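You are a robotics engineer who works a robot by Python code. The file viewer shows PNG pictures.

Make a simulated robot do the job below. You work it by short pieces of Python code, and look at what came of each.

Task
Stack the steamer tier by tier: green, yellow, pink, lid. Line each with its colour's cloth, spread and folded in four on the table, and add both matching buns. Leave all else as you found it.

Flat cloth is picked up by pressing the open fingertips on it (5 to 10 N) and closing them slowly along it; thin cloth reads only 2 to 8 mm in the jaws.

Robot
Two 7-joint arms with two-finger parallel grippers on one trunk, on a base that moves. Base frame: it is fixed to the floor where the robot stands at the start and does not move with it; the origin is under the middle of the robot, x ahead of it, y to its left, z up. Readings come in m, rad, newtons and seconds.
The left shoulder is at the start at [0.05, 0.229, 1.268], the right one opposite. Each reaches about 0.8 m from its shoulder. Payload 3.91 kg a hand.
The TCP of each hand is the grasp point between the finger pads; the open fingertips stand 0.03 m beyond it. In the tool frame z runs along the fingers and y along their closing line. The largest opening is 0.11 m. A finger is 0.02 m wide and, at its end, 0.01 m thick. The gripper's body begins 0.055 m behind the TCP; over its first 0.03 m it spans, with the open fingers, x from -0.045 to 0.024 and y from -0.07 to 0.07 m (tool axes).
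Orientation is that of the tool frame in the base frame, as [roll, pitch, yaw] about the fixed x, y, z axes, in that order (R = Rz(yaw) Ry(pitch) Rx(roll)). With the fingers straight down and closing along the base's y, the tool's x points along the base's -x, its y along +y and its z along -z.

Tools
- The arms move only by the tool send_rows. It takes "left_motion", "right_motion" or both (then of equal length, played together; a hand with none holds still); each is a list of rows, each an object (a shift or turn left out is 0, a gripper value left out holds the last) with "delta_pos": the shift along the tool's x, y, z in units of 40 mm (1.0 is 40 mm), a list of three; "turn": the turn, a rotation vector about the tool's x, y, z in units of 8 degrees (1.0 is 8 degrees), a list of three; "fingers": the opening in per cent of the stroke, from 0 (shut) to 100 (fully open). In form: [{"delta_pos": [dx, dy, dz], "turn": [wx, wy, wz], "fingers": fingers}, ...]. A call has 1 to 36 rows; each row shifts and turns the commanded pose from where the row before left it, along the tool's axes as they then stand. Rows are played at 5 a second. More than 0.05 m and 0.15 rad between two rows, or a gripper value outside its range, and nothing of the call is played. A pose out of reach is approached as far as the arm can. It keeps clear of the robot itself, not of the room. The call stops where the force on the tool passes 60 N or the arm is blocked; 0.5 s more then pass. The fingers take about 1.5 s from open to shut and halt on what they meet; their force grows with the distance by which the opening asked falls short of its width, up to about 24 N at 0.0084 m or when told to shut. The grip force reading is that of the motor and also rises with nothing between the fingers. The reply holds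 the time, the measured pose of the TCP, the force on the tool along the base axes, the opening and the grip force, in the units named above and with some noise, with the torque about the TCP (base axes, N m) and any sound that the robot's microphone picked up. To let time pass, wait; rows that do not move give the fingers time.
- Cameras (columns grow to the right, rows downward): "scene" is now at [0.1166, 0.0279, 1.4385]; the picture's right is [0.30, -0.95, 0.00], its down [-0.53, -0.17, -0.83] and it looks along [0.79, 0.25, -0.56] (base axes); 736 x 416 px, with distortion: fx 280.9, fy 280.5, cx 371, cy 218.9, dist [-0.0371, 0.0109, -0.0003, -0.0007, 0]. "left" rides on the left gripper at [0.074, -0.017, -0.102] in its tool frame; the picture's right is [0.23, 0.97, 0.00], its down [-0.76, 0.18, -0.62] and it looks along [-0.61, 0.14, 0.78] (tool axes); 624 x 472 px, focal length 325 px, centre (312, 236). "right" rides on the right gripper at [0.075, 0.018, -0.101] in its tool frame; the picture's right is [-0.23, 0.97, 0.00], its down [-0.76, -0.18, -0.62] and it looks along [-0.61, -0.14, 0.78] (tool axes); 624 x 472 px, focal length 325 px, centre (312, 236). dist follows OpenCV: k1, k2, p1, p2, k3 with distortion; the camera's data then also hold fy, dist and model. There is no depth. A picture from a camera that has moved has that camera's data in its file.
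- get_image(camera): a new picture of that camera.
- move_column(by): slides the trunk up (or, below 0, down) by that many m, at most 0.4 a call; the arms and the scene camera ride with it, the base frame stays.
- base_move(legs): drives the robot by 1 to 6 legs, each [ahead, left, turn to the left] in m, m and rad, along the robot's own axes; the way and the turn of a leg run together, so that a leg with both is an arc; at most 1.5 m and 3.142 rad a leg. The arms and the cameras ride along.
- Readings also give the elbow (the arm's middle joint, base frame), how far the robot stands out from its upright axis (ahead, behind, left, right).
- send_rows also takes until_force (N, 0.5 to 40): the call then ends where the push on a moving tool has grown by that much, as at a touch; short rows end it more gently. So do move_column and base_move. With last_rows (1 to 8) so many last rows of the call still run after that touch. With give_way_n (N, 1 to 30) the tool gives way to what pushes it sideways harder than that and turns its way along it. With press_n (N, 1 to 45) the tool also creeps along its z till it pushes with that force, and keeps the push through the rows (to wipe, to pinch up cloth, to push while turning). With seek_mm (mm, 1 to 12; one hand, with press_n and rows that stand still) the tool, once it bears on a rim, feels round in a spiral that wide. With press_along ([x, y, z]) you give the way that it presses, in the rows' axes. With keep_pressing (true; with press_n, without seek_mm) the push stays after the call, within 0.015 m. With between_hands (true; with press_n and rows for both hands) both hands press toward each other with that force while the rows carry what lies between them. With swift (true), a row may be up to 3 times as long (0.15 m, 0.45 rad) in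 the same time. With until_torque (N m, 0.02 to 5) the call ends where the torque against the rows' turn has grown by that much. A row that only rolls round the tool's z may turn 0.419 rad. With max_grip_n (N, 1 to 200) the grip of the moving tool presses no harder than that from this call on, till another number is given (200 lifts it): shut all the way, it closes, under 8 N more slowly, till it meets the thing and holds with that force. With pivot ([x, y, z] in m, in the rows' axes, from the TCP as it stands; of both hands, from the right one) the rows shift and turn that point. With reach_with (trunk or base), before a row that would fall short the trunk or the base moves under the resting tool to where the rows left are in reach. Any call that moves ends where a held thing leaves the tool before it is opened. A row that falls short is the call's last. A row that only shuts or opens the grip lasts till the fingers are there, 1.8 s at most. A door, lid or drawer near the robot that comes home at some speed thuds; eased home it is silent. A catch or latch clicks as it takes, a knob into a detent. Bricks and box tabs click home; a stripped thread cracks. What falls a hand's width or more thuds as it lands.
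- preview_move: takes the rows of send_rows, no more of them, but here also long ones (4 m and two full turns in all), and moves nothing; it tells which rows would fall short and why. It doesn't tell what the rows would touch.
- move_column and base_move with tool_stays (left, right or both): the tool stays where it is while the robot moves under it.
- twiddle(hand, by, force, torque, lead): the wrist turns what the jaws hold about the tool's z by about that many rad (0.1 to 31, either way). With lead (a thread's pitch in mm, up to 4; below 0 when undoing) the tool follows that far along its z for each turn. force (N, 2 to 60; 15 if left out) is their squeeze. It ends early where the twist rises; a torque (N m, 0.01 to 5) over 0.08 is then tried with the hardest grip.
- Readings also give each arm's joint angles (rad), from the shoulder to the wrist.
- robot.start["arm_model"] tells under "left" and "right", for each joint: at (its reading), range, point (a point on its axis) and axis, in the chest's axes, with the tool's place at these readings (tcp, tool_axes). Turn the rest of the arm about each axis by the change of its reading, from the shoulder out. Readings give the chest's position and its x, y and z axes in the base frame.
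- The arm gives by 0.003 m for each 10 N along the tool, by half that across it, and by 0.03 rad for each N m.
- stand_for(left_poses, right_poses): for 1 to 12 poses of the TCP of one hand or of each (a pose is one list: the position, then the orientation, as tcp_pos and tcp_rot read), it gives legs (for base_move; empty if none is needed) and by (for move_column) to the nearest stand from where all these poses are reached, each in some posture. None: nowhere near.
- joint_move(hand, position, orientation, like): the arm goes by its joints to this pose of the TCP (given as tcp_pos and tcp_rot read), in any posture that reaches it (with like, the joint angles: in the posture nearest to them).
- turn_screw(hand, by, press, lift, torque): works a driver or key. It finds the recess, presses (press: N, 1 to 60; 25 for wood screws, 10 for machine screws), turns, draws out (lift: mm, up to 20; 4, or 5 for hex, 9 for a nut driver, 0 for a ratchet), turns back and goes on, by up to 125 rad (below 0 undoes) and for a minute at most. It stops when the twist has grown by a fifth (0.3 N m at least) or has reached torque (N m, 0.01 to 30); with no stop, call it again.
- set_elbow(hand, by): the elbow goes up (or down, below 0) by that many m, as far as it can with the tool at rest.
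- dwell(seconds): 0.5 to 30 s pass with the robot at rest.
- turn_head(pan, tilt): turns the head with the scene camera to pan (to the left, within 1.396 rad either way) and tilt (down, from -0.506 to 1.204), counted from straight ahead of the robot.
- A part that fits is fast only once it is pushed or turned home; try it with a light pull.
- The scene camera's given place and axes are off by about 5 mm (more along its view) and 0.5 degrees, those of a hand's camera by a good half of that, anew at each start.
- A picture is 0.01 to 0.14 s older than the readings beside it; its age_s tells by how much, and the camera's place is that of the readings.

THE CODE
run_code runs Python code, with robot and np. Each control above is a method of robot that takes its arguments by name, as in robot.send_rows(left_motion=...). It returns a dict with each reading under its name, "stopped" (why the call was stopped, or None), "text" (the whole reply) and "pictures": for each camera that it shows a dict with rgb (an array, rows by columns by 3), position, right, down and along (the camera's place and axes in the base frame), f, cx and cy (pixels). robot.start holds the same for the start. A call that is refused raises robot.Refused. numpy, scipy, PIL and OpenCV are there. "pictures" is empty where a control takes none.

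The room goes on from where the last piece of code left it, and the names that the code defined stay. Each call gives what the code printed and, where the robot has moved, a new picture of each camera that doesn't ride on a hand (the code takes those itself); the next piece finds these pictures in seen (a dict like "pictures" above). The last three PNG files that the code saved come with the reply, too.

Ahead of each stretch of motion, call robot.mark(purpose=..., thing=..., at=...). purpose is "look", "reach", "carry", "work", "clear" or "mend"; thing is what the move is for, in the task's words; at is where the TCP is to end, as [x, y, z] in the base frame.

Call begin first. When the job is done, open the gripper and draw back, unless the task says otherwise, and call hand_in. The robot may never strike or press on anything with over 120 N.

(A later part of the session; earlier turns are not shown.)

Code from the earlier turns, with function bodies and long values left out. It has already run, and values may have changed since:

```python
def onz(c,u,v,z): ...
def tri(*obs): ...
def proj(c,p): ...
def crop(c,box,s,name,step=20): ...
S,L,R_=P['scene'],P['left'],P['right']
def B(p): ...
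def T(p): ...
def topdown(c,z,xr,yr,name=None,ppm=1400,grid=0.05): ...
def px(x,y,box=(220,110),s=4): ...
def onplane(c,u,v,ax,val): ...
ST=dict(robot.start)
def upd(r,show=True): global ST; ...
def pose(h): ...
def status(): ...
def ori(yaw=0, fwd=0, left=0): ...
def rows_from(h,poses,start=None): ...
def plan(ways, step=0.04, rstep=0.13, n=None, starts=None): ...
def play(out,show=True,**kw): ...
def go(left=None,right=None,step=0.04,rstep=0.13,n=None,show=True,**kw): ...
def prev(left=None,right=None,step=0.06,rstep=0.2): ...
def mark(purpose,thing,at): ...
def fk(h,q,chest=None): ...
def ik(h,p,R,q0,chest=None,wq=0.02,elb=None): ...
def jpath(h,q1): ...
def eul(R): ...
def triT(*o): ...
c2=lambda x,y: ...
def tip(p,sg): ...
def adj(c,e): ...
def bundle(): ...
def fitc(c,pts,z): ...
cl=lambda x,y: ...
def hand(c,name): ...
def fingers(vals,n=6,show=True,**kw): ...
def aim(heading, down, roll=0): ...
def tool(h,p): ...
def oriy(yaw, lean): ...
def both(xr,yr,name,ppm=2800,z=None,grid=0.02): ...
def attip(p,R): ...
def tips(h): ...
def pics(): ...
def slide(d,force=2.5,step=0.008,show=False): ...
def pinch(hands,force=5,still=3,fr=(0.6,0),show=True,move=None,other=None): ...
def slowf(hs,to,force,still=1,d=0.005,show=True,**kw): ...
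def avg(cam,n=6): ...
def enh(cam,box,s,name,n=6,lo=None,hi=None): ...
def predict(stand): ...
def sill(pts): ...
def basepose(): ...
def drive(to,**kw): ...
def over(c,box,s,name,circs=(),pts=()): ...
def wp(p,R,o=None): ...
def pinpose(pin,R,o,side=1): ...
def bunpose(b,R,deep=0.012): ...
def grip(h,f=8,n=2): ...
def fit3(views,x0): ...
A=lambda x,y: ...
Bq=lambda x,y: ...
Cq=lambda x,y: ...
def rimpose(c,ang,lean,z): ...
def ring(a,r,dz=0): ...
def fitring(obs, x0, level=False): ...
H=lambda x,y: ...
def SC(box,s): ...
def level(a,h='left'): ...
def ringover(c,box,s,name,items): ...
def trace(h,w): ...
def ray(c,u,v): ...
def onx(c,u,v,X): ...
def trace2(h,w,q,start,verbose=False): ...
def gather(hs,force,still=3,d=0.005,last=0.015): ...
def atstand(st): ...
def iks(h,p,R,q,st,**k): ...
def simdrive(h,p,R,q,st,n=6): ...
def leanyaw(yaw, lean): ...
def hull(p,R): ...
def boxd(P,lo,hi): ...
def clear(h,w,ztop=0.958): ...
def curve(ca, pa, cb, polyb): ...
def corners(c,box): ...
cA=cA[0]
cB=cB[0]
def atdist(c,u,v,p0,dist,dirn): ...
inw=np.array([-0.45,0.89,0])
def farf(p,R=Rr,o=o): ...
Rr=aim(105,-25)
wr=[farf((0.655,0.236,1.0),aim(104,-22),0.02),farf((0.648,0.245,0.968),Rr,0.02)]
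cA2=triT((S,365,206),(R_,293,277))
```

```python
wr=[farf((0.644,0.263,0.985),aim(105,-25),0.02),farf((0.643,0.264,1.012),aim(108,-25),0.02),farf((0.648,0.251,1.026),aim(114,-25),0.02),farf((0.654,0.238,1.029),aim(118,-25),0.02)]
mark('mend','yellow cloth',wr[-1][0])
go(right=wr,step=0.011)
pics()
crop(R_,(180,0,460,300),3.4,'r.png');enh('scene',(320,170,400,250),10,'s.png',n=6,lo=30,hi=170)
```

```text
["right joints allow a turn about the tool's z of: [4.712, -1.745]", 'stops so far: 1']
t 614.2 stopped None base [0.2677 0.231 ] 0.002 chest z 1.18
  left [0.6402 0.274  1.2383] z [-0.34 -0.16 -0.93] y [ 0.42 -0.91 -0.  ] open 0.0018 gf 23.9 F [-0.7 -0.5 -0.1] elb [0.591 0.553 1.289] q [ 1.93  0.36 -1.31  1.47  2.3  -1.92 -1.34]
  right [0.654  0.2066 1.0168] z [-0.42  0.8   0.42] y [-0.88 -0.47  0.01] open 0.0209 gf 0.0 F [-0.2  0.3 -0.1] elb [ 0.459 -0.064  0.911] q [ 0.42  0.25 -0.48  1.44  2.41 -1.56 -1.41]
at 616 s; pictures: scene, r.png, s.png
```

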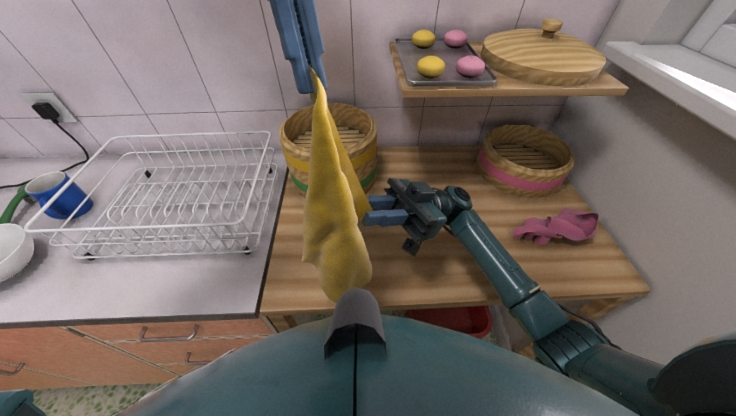

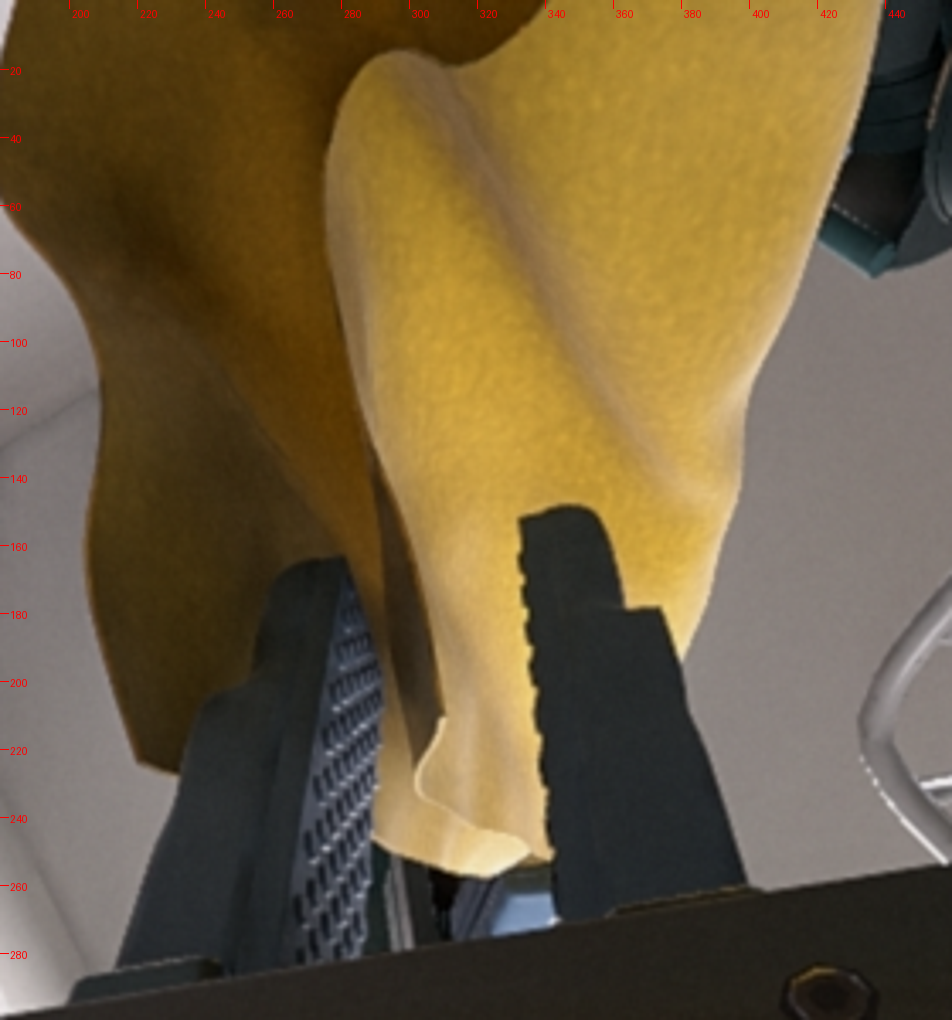

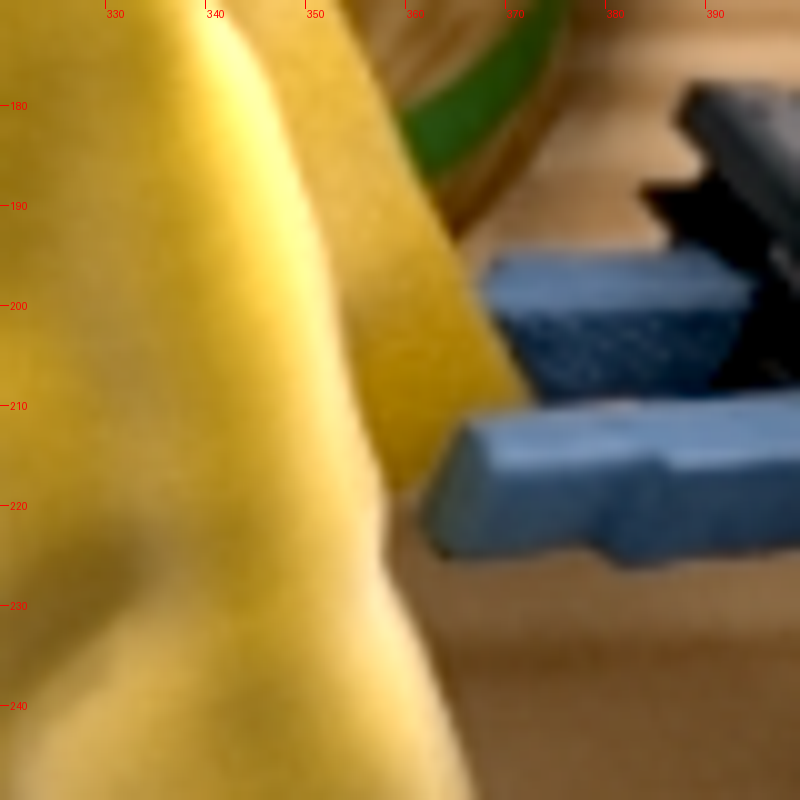

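```python
cc,e=triT((S,373.5,211),(R_,310,211));p,R=pose('right');print(cc,e,R.T@(cc-tips('right')))
mark('mend','yellow cloth',p)
upd(robot.send_rows(right_motion=[{'delta_pos':[0,0,0.04],'fingers':12},{'fingers':0}],max_grip_n=200))
pics()
crop(R_,(180,0,460,300),3.4,'r.png')
```

```text
[0.6502 0.2095 1.0172] [0.0002, 0.0002] [ 0.0014  0.002  -0.0259]
t 616.4 stopped None base [0.2677 0.231 ] 0.002 chest z 1.18
  left [0.6403 0.274  1.2383] z [-0.34 -0.16 -0.93] y [ 0.42 -0.91 -0.  ] open 0.0018 gf 24.2 F [-0.7 -0.4 -0.1] elb [0.591 0.553 1.289] q [ 1.93  0.36 -1.31  1.47  2.3  -1.92 -1.34]
  right [0.6531 0.2076 1.0168] z [-0.42  0.8   0.42] y [-0.88 -0.47  0.01] open 0.0018 gf 24.2 F [-0.2  0.1 -0.1] elb [ 0.459 -0.064  0.91 ] q [ 0.42  0.24 -0.48  1.45  2.41 -1.55 -1.41]
at 617 s; pictures: scene, r.png
```

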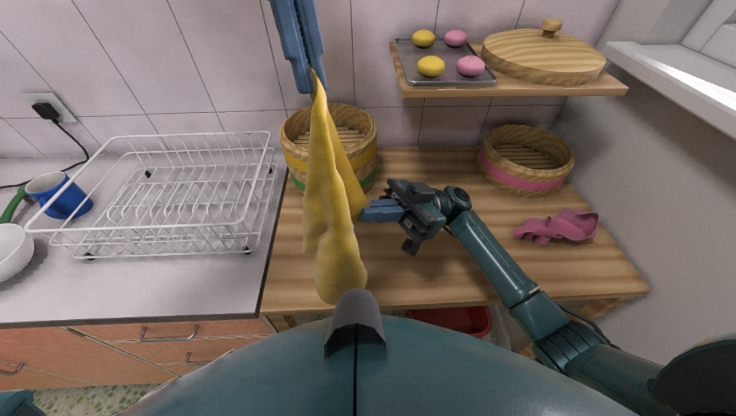

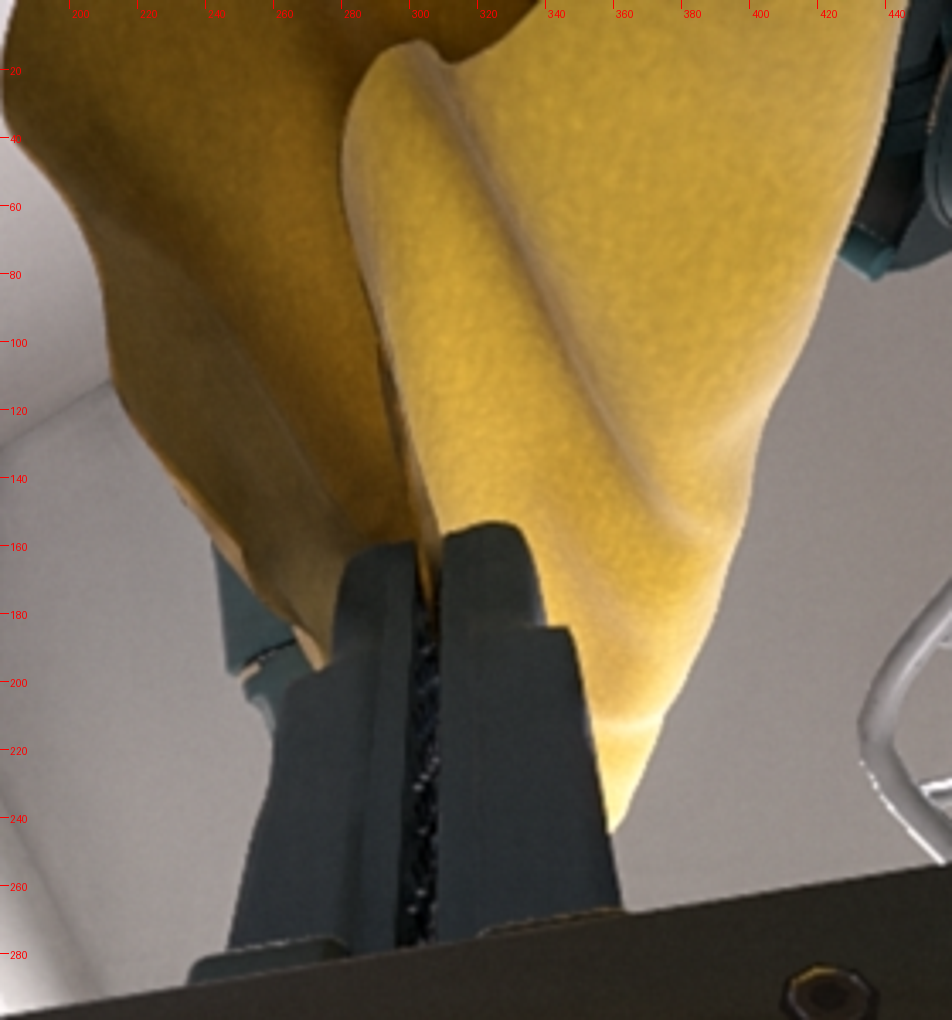

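```python
wl=[wp((0.61,0.285,1.17),aim(-125,70)),wp((0.575,0.285,1.125),aim(-100,73)),wp((0.555,0.265,1.09),oriy(-88,12))]
wr=[wp((0.62,0.18,1.04),aim(105,0)),wp((0.585,0.115,1.065),aim(95,22)),wp((0.555,0.075,1.09),aim(90,38))]
trace('left',wl);trace('right',wr);prev(left=wl,right=wr)
P=plan({'left':wl,'right':wr})
print([round(float(np.linalg.norm(a[0]+0.03*a[1][:,2]-b[0]-0.03*b[1][:,2])),3) for a,b in zip(P['left'],P['right'])])
```

```text
left sill 0.664 err 0.0 0.0 end q [ 2.05  0.57 -1.56  2.22  2.03 -1.33  0.11] elbow [0.556 0.611 1.306] wrist [0.553 0.311 1.305]
right sill 0.036 err 0.0 0.0 end q [ 0.29  1.25  0.04  2.4   2.15 -1.3  -0.64] elbow [ 0.368 -0.292  1.092] wrist [ 0.555 -0.098  1.225]
every row is in reach
[0.182, 0.177, 0.173, 0.169, 0.167, 0.167, 0.171, 0.179, 0.186, 0.188, 0.19]
at 617 s; pictures: scene
```

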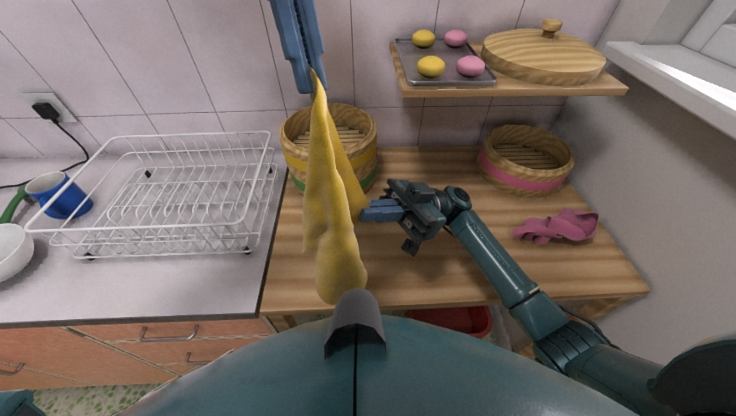

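```python
wl=[wp((0.625,0.31,1.16),aim(-125,70)),wp((0.615,0.335,1.10),aim(-100,73)),wp((0.60,0.335,1.05),oriy(-88,12)),wp((0.55,0.30,0.97),oriy(-88,8))]
wr=[wp((0.635,0.205,1.03),aim(105,0)),wp((0.62,0.16,1.04),aim(95,22)),wp((0.60,0.14,1.05),aim(90,38)),wp((0.55,0.105,0.97),aim(90,42))]
for k in (2,3,4): trace('right',wr[:k])
trace('left',wl)
P=plan({'left':wl,'right':wr})
print([round(float(np.linalg.norm(a[0]+0.03*a[1][:,2]-b[0]-0.03*b[1][:,2])),3) for a,b in zip(P['left'],P['right'])])
```

```text
right sill 0.138 err 0.0 0.0 end q [ 0.45  0.82 -0.39  2.15  1.94 -1.21 -0.82] elbow [ 0.432 -0.22   0.993] wrist [ 0.638 -0.043  1.122]
right sill 0.095 err 0.0 0.0 end q [ 0.62  0.94 -0.43  2.31  1.8  -1.31 -0.49] elbow [ 0.445 -0.244  1.036] wrist [ 0.6   -0.033  1.185]
right sill 0.045 err 0.0 0.0 end q [ 0.16  1.2  -0.31  2.44  1.75 -1.09 -0.72] elbow [ 0.359 -0.285  1.067] wrist [ 0.55  -0.058  1.117]
left sill 0.662 err 0.0 0.0 end q [ 1.77  0.63 -1.73  2.37  1.63 -1.29  0.19] elbow [0.573 0.628 1.228] wrist [0.549 0.331 1.188]
[0.182, 0.177, 0.173, 0.169, 0.167, 0.17, 0.177, 0.184, 0.186, 0.189, 0.196, 0.199, 0.197, 0.195]
at 617 s; pictures: none, as the robot has not moved
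```

```python
wl=[wp((0.635,0.31,1.16),aim(-125,70)),wp((0.64,0.335,1.10),aim(-100,73)),wp((0.64,0.345,1.06),oriy(-88,12))]
wr=[wp((0.645,0.205,1.03),aim(105,0)),wp((0.645,0.165,1.04),aim(95,18)),wp((0.64,0.15,1.06),aim(90,32))]
trace('right',wr)
mark('work','yellow cloth',wl[-1][0])
go(left=wl,right=wr)
pics()
enh('scene',(230,90,460,330),4,'s.png',n=4,lo=30,hi=170);hand(L,'l.png');hand(R_,'r.png')
```

```text
right sill 0.117 err 0.0 0.0 end q [ 0.65  0.85 -0.45  2.16  1.83 -1.29 -0.59] elbow [ 0.463 -0.226  1.024] wrist [ 0.64  -0.037  1.177]
["left joints allow a turn about the tool's z of: [2.793, -3.665]", "right joints allow a turn about the tool's z of: [3.665, -2.443]", 'stops so far: 1']
t 619.3 stopped None base [0.2677 0.231 ] 0.002 chest z 1.1799
  left [0.6397 0.3513 1.0883] z [ 0.   -0.21 -0.98] y [ 1.    0.03 -0.  ] open 0.0018 gf 24.2 F [-0.5 -0.3 -0.1] elb [0.532 0.671 1.25 ] q [ 1.89  0.81 -1.61  2.08  1.92 -1.43 -0.27]
  right [0.6396 0.1242 1.0762] z [ 0.    0.85 -0.53] y [-1.  0.  0.] open 0.0018 gf 24.1 F [-0.3 -0.1  0. ] elb [ 0.462 -0.231  1.03 ] q [ 0.67  0.88 -0.48  2.16  1.85 -1.26 -0.6 ]
at 620 s; pictures: scene, s.png, l.png, r.png
```

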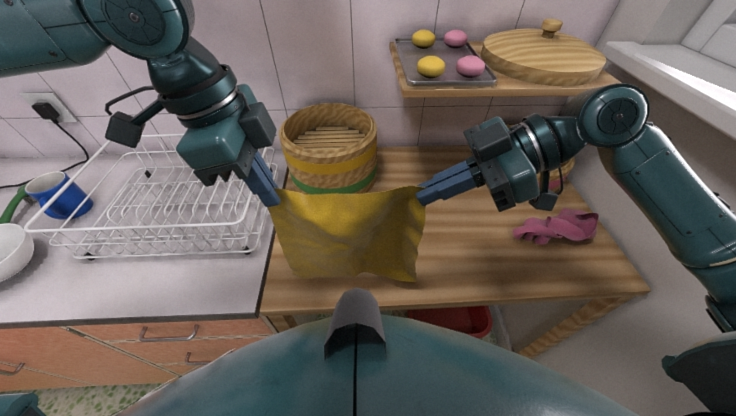

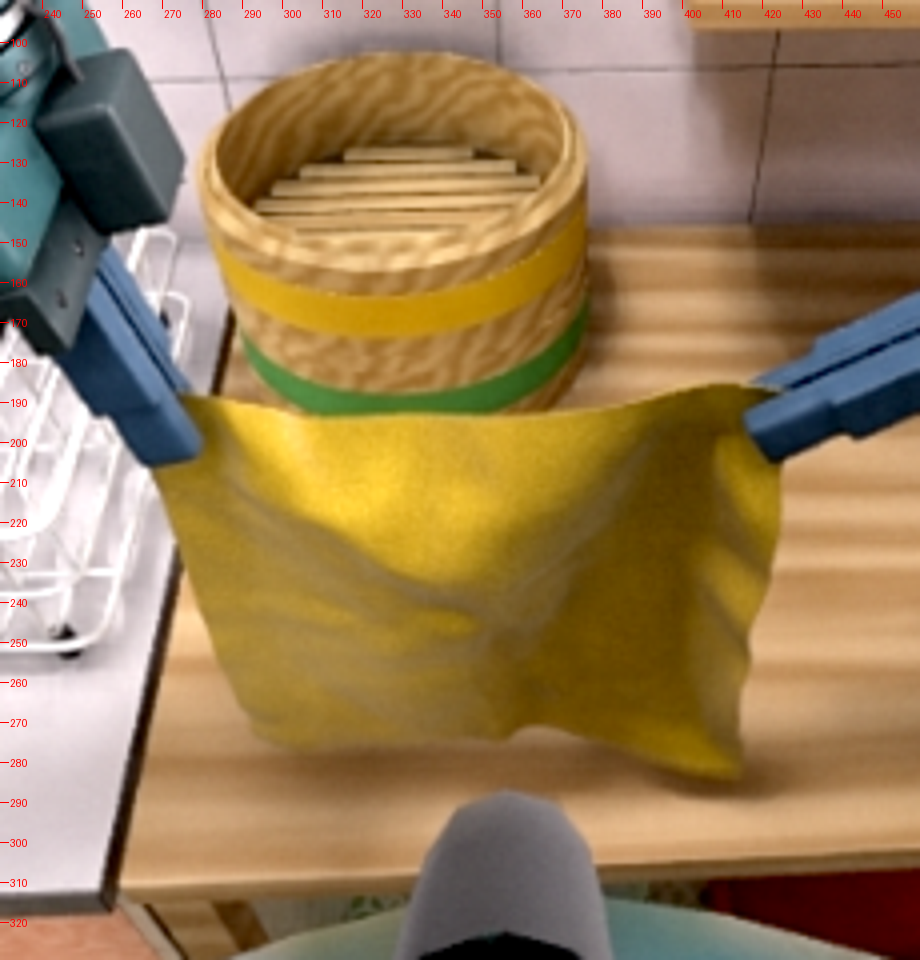

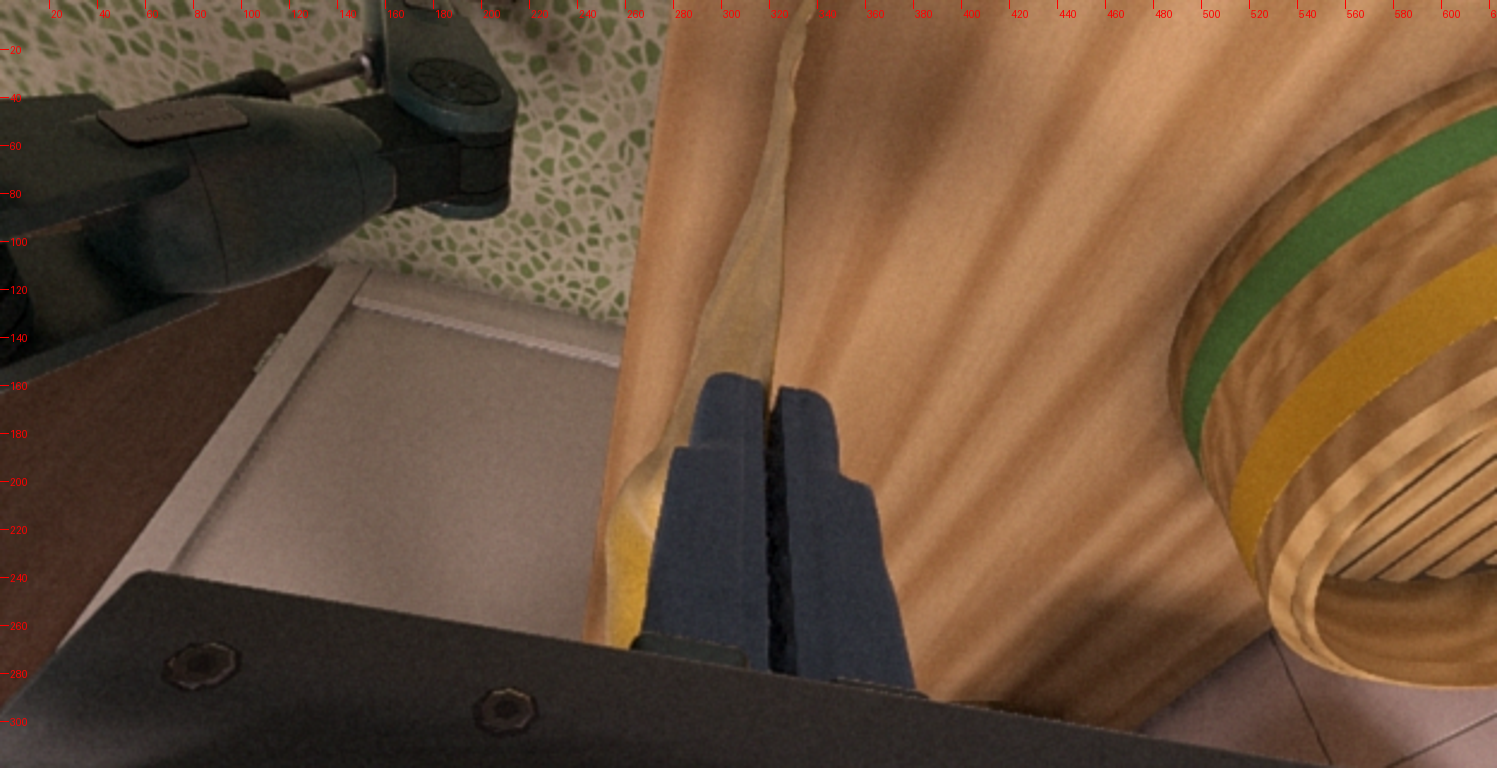

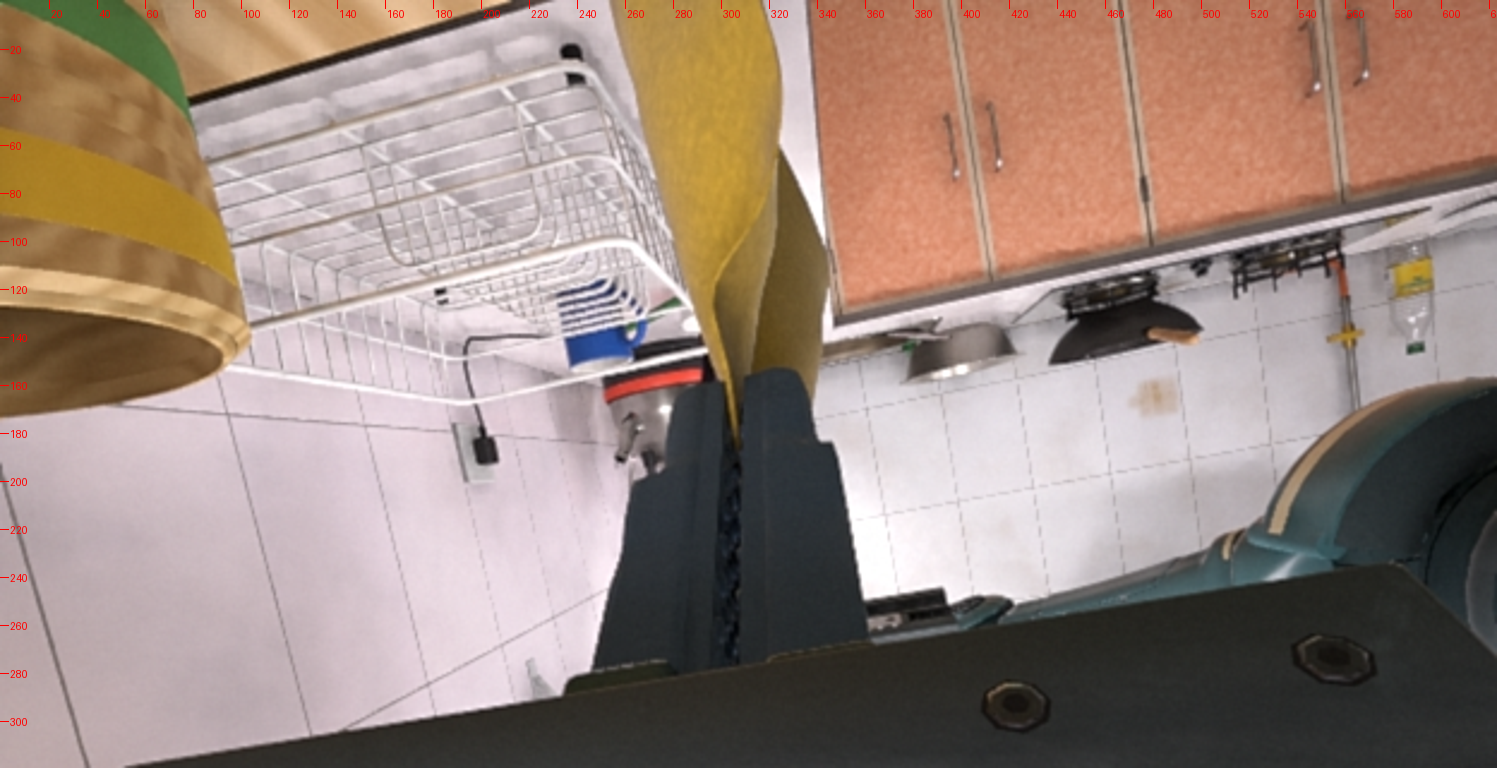

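```python
mark('work','yellow cloth',(0.848,0.176,0.86))
upd(robot.set_elbow(hand='right',by=-0.1))
XL=[(0.595,0.315,1.05),(0.565,0.285,1.01),(0.575,0.26,0.965),(0.625,0.235,0.928),(0.70,0.205,0.888),(0.78,0.183,0.856),(0.848,0.176,0.83)]
RL=[oriy(-88,10),oriy(-88,8),oriy(-88,8),ori(-90,3,-6),ori(-92,7,-4),ori(-94,11,-2),ori(-95,14,0)]
RR=[aim(90,32),aim(90,34),aim(90,36),ori(90,2,50),ori(90,4,46),ori(90,6,42),ori(90,8,38)]
wl=[wp(p,R) for p,R in zip(XL,RL)]
wr=[wp(np.array(p)-[0,0.201,0],R) for p,R in zip(XL,RR)]
trace('left',wl);trace('right',wr);clear('left',wl);prev(left=wl,right=wr)
```

```text
t 621.9 stopped None base [0.2677 0.2309] 0.002 chest z 1.1798
  left [0.6397 0.351  1.089 ] z [ 0.01 -0.21 -0.98] y [ 1.    0.03 -0.  ] open 0.0018 gf 23.9 F [-0.4 -0.3  0.1] elb [0.532 0.671 1.25 ] q [ 1.89  0.81 -1.61  2.08  1.92 -1.43 -0.27]
  right [0.6399 0.1246 1.0759] z [ 0.    0.85 -0.53] y [-1. -0. -0.] open 0.0018 gf 24.1 F [-0.3 -0.5  0.2] elb [ 0.478 -0.098  0.931] q [ 0.5   0.33 -0.04  2.16  1.54 -1.84 -0.53]
left sill 0.505 err 0.0 0.0 end q [ 1.45 -0.13 -1.91  0.85  1.47 -1.12 -0.6 ] elbow [0.618 0.401 1.137] wrist [0.795 0.176 1.043]
right sill 0.174 err 0.0 0.0 end q [ 0.72  0.42 -0.14  1.    1.08 -1.62 -1.61] elbow [ 0.523 -0.12   0.978] wrist [ 0.82  -0.16   1.001]
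left shelf, stack, back wall, right wall [0.085 0.026 0.223 0.499]
every row is in reach
at 622 s; pictures: scene
```

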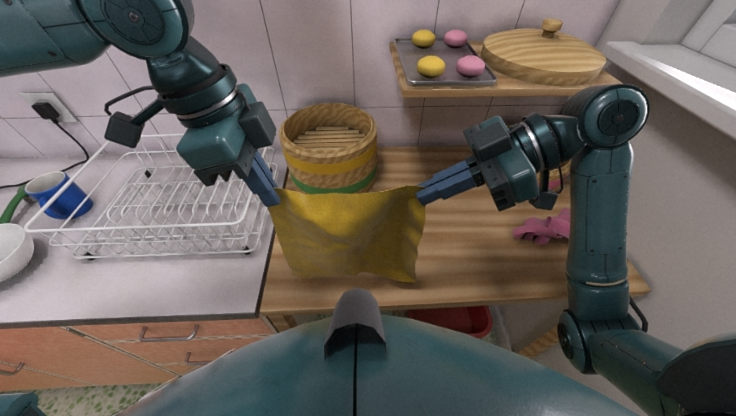

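```python
XL=[(0.60,0.30,1.05),(0.57,0.255,1.005),(0.58,0.23,0.962),(0.625,0.208,0.928),(0.70,0.188,0.888),(0.78,0.178,0.856),(0.848,0.176,0.83)]
wl=[wp(p,R) for p,R in zip(XL,RL)]
wr=[wp(np.array(p)-[0,0.201,0],R) for p,R in zip(XL,RR)]
trace('right',wr)
go(left=wl[:2],right=wr[:2],step=0.035)
trace('right',wr[2:]);print(sill(ik('right',*pose('right'),np.array(ST['right_joint angles']))[3]))
```

```text
right sill 0.161 err 0.0 0.0 end q [ 0.72  0.41 -0.12  1.    1.07 -1.62 -1.62] elbow [ 0.523 -0.118  0.978] wrist [ 0.82  -0.16   1.001]
["left joints allow a turn about the tool's z of: [3.142, -3.665]", "right joints allow a turn about the tool's z of: [4.189, -2.269]", 'stops so far: 1']
t 623.6 stopped None base [0.2677 0.231 ] 0.002 chest z 1.1802
  left [0.5691 0.2592 1.034 ] z [ 0.01 -0.14 -0.99] y [1.   0.03 0.  ] open 0.0018 gf 24.3 F [-0.4 -0.3  0.2] elb [0.59  0.583 1.259] q [ 1.86  0.47 -1.69  2.22  1.76 -1.3   0.18]
  right [0.5696 0.0296 1.0224] z [-0.    0.83 -0.56] y [-1.  0.  0.] open 0.0018 gf 24.0 F [-0.  -0.5  0. ] elb [ 0.342 -0.201  0.946] q [ 0.01  0.7   0.26  2.3   1.82 -1.69 -0.8 ]
right sill 0.161 err 0.0 0.0 end q [ 0.73  0.49 -0.28  1.    1.22 -1.55 -1.58] elbow [ 0.52  -0.138  0.988] wrist [ 0.82  -0.16   1.001]
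0.167
at 624 s; pictures: scene
```

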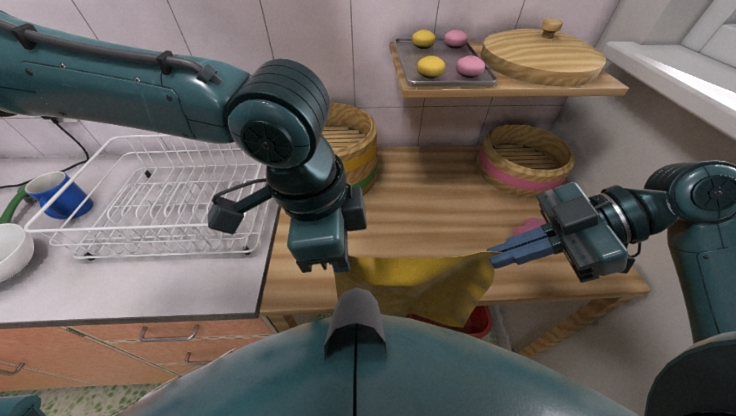

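```python
go(left=wl[2:],right=wr[2:],step=0.028)
pics()
topdown(S,0.80,(0.56,0.92),(-0.12,0.28),'s.png',2400,0.02)
```

```text
["left joints allow a turn about the tool's z of: [2.269, -3.665]", "right joints allow a turn about the tool's z of: [5.236, -1.396]", 'stops so far: 1']
t 628.8 stopped None base [0.2677 0.231 ] 0.002 chest z 1.1803
  left [0.8404 0.1759 0.8587] z [ 0.24  0.   -0.97] y [ 0.97 -0.09  0.24] open 0.0018 gf 23.5 F [-0.3  0.2  0.1] elb [0.619 0.399 1.139] q [ 1.46 -0.14 -1.94  0.84  1.5  -1.11 -0.6 ]
  right [ 0.8445 -0.0436  0.8524] z [ 0.13  0.61 -0.78] y [-0.99  0.04 -0.13] open 0.0018 gf 24.2 F [-0.3 -0.2  0.1] elb [ 0.52  -0.14   0.989] q [ 0.74  0.49 -0.3   0.99  1.24 -1.54 -1.59]
at 629 s; pictures: scene, s.png
```

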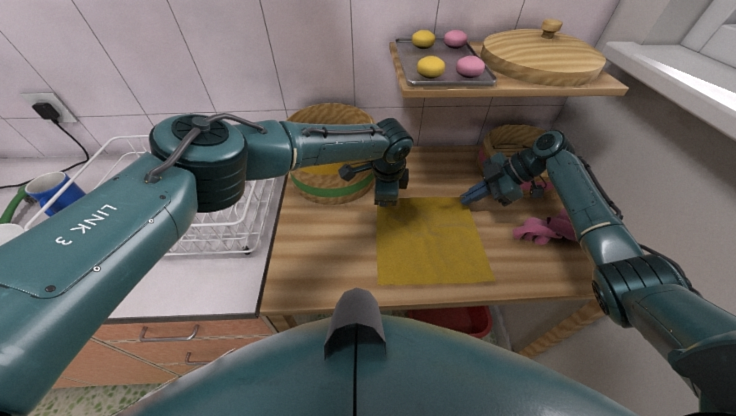

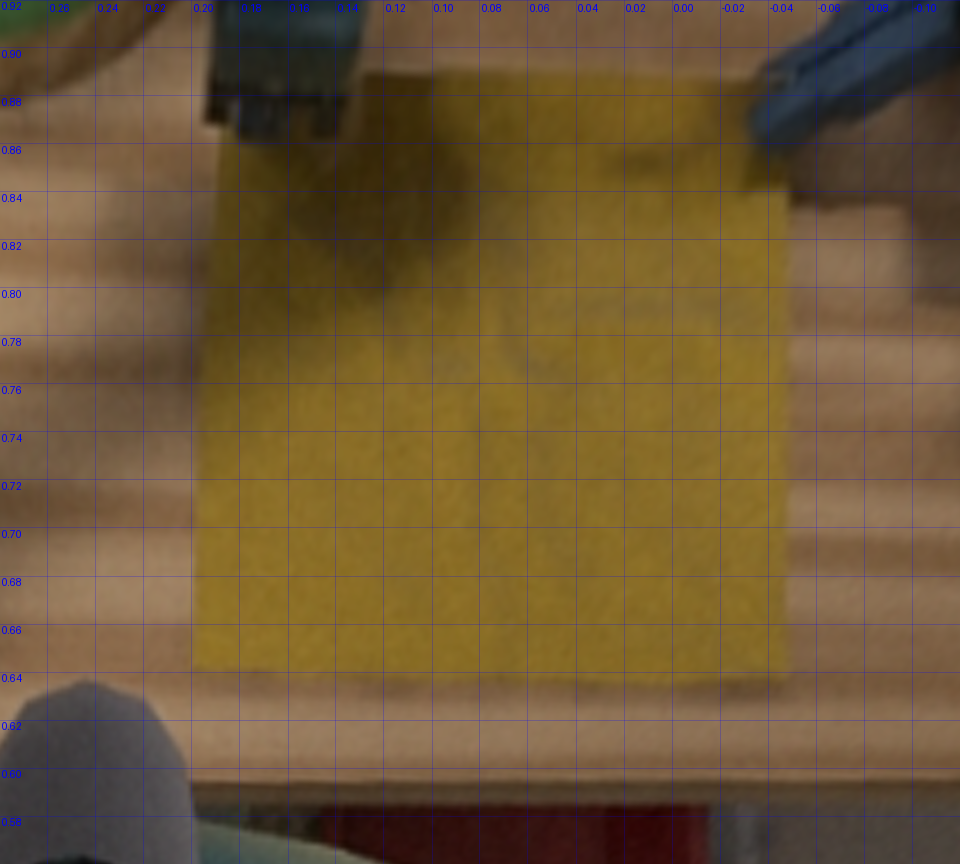

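```python
mark('clear','yellow cloth',(0.76,0.19,0.9))
upd(robot.send_rows(left_motion=[{'fingers':30}],right_motion=[{'fingers':30}]),False)
wl=[wp((0.853,0.176,0.862),ori(-95,14,0),0.036),wp((0.81,0.185,0.885),ori(-92,7,-12),0.036),wp((0.76,0.19,0.872),oriy(-90,20),0.036)]
wr=[wp((0.856,-0.03,0.862),ori(90,8,38),0.036),wp((0.81,-0.04,0.885),ori(90,4,32),0.036),wp((0.76,-0.045,0.872),oriy(90,26),0.036)]
trace('right',wr);clear('left',wl)
go(left=wl,right=wr,step=0.03)
pics()
topdown(S,0.80,(0.56,0.92),(-0.12,0.28),'s.png',2400,0.02)
hand(L,'l.png');hand(R_,'r.png')
```

```text
right sill 0.168 err 0.0 0.0 end q [ 0.59  0.67 -0.31  1.49  1.23 -1.78 -1.25] elbow [ 0.474 -0.186  0.987] wrist [ 0.76  -0.141  1.07 ]
left shelf, stack, back wall, right wall [0.05  0.022 0.218 0.499]
["left joints allow a turn about the tool's z of: [2.443, -4.014]", "right joints allow a turn about the tool's z of: [4.363, -1.745]", 'stops so far: 1']
t 631.5 stopped None base [0.2677 0.231 ] 0.002 chest z 1.1816
  left [0.7605 0.2003 0.9007] z [ 0.01 -0.34 -0.94] y [1.   0.   0.01] open 0.0357 gf 0.0 F [-0.3 -0.4  0.1] elb [0.619 0.522 1.148] q [ 1.47  0.26 -1.76  1.39  1.68 -1.03 -0.49]
  right [ 0.7601 -0.058   0.9001] z [-0.    0.43 -0.9 ] y [-1.  0.  0.] open 0.0357 gf 0.3 F [ 0.1 -0.3 -0.1] elb [ 0.475 -0.186  0.988] q [ 0.6   0.67 -0.31  1.48  1.23 -1.78 -1.24]
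at 631 s; pictures: scene, s.png, l.png, r.png
```

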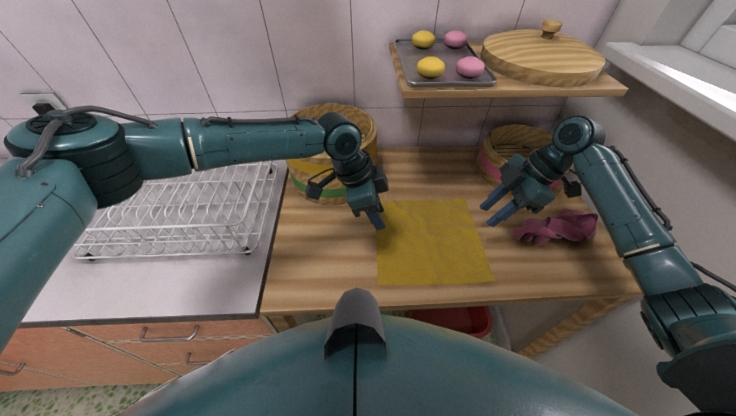

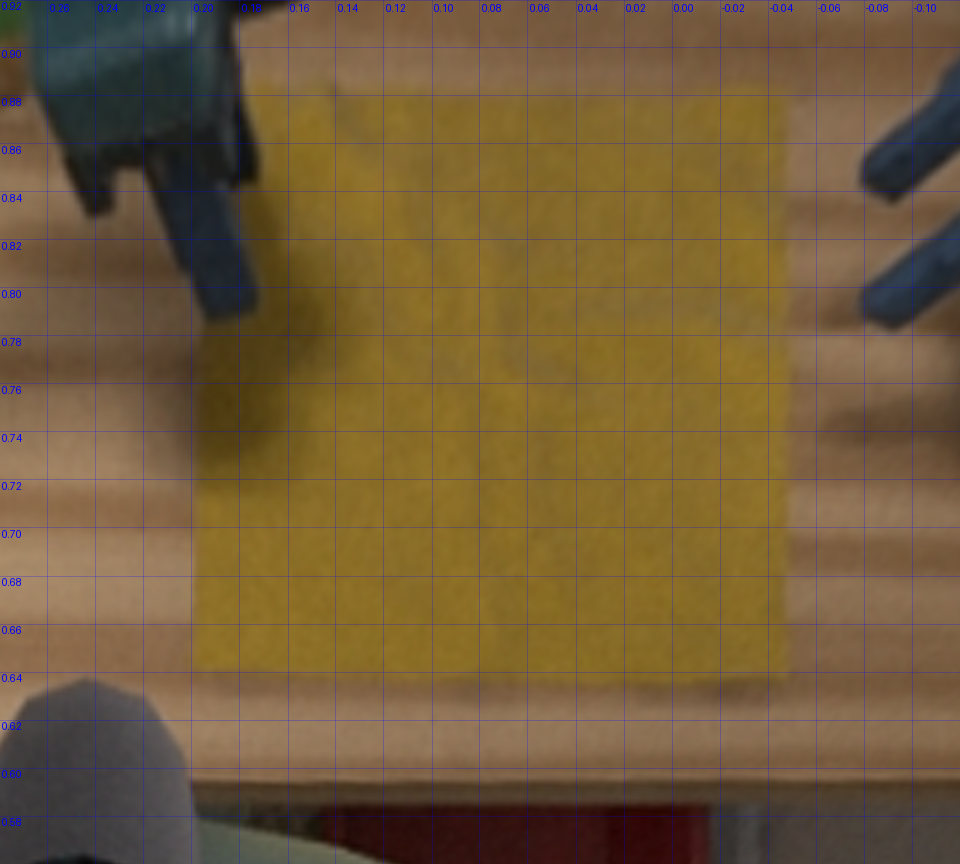

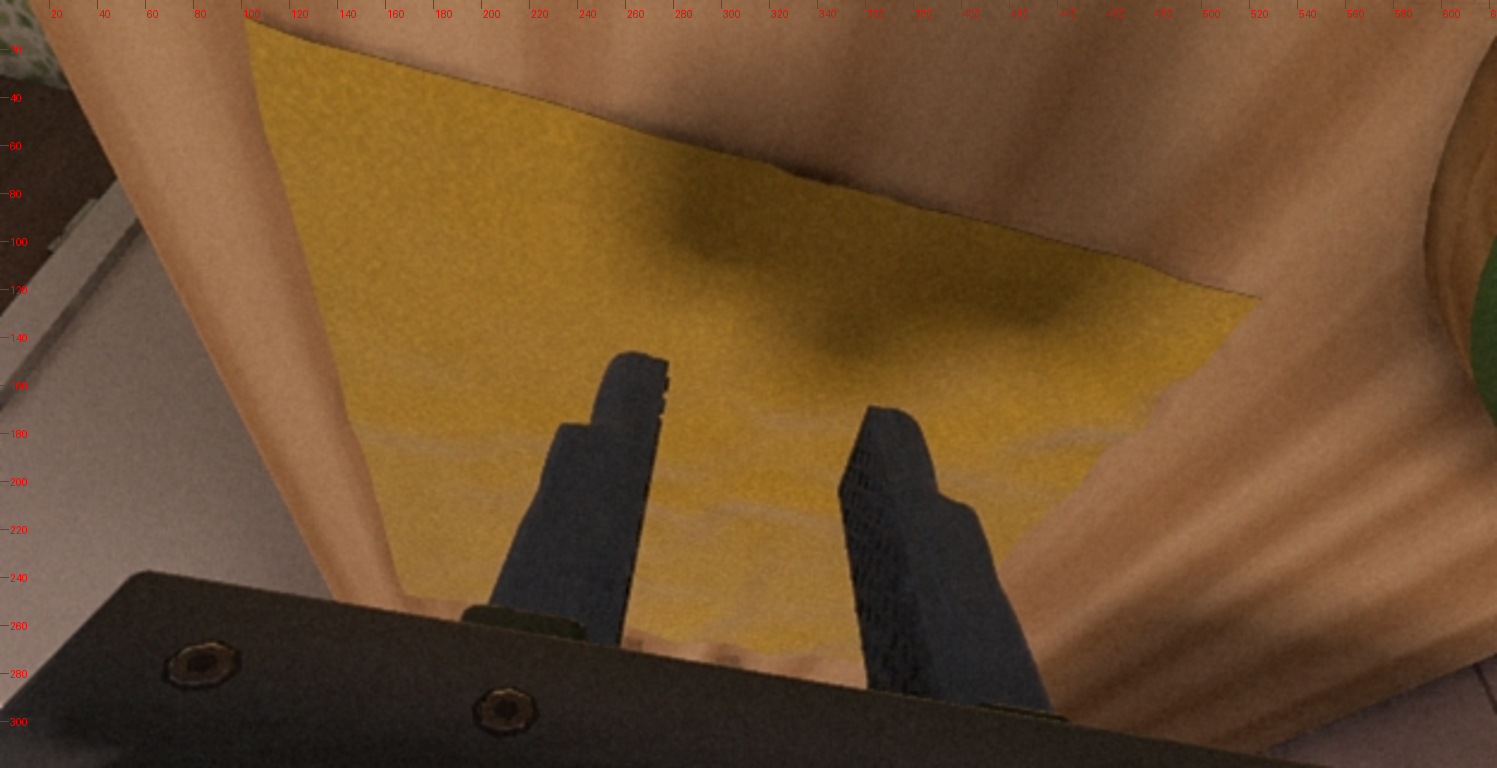

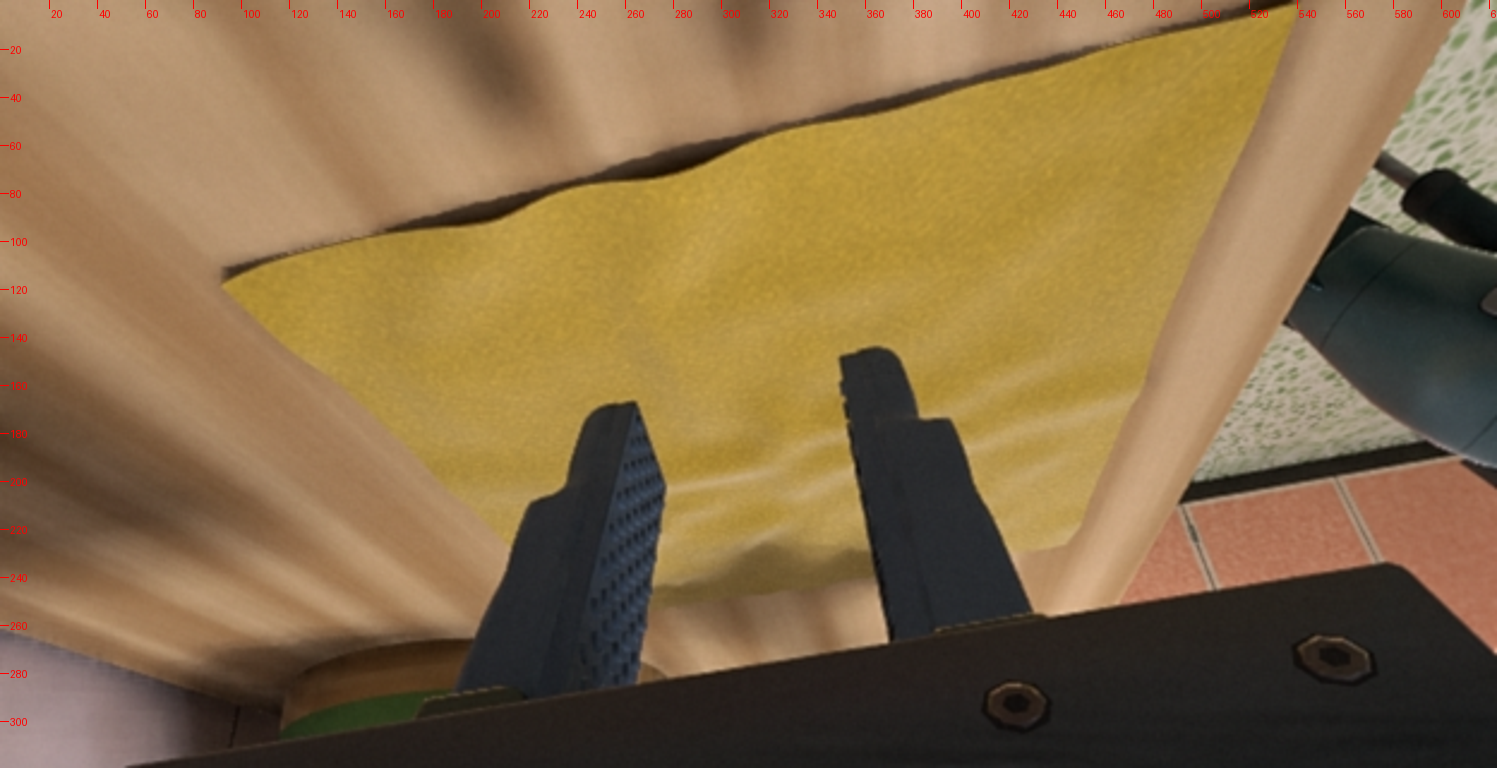

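```python
la,lb=T(onz(L,101,6,0.800)),T(onz(L,526,123,0.800));ra,rb=T(onz(R_,540,2,0.802)),T(onz(R_,91,117,0.802))
print(la,lb,ra,rb,np.linalg.norm(la-lb),np.linalg.norm(ra-rb))
ml=(la+lb)/2;mr=(ra+rb)/2;print(ml,mr,np.linalg.norm(ml-mr))
```

```text
[0.6433 0.2026 0.8   ] [0.8882 0.1985 0.8   ] [ 0.637  -0.0533  0.802 ] [ 0.881  -0.0546  0.802 ] 0.2449403408027639 0.24396770509072044
[0.7658 0.2006 0.8   ] [ 0.759  -0.0539  0.802 ] 0.2546034375446244
at 631 s; pictures: none, as the robot has not moved
```

```python
pl=np.array([0.765,0.181,0.808]);pr=np.array([0.759,-0.033,0.809])
mark('reach','yellow cloth',attip(pl,oriy(-90,20)))
go(left=[wp(pl,oriy(-90,20),0.036)],right=[wp(pr,oriy(90,26),0.036)],step=0.025,show=False)
mark('work','yellow cloth',attip(pl,oriy(-90,20)))
slowf(['left','right'],0.014,6,still=3)
upd(robot.send_rows(left_motion=[{'fingers':0}],right_motion=[{'fingers':0}],max_grip_n=200))
print(tips('left'),tips('right'))
pics();hand(L,'l.png');hand(R_,'r.png')
```

```text
["left joints allow a turn about the tool's z of: [2.269, -3.665]", "right joints allow a turn about the tool's z of: [4.538, -1.745]", 'stops so far: 1']
t 635.7 stopped None base [0.2677 0.231 ] 0.002 chest z 1.1802
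  left [0.7637 0.1876 0.8308] z [-0.   -0.35 -0.94] y [ 1.   -0.01 -0.  ] open 0.0136 gf 0.8 F [-2.   0.2  7.3] elb [0.615 0.496 1.106] q [ 1.34  0.18 -1.8   1.22  1.65 -0.94 -0.59]
  right [ 0.7586 -0.0426  0.832 ] z [ 0.    0.44 -0.9 ] y [-1.   -0.01 -0.  ] open 0.0138 gf 0.8 F [-0.4 -0.6  5. ] elb [ 0.464 -0.172  0.967] q [ 0.52  0.62 -0.36  1.4   1.16 -1.64 -1.33]
['stops so far: 1']
t 640.8 stopped None base [0.2677 0.231 ] 0.002 chest z 1.1802
  left [0.7644 0.1876 0.8306] z [-0.   -0.35 -0.94] y [ 1. -0. -0.] open 0.0019 gf 23.7 F [-0.3 -0.5  7.1] elb [0.615 0.496 1.105] q [ 1.34  0.18 -1.79  1.22  1.65 -0.94 -0.59]
  right [ 0.7589 -0.0425  0.832 ] z [ 0.    0.44 -0.9 ] y [-1.   -0.01 -0.01] open 0.0041 gf 2.9 F [ 0.1 -0.2  4.8] elb [ 0.463 -0.172  0.966] q [ 0.52  0.62 -0.36  1.41  1.16 -1.63 -1.33]
[0.7643 0.1771 0.8025] [ 0.7591 -0.0292  0.8051]
at 641 s; pictures: scene, l.png, r.png
```

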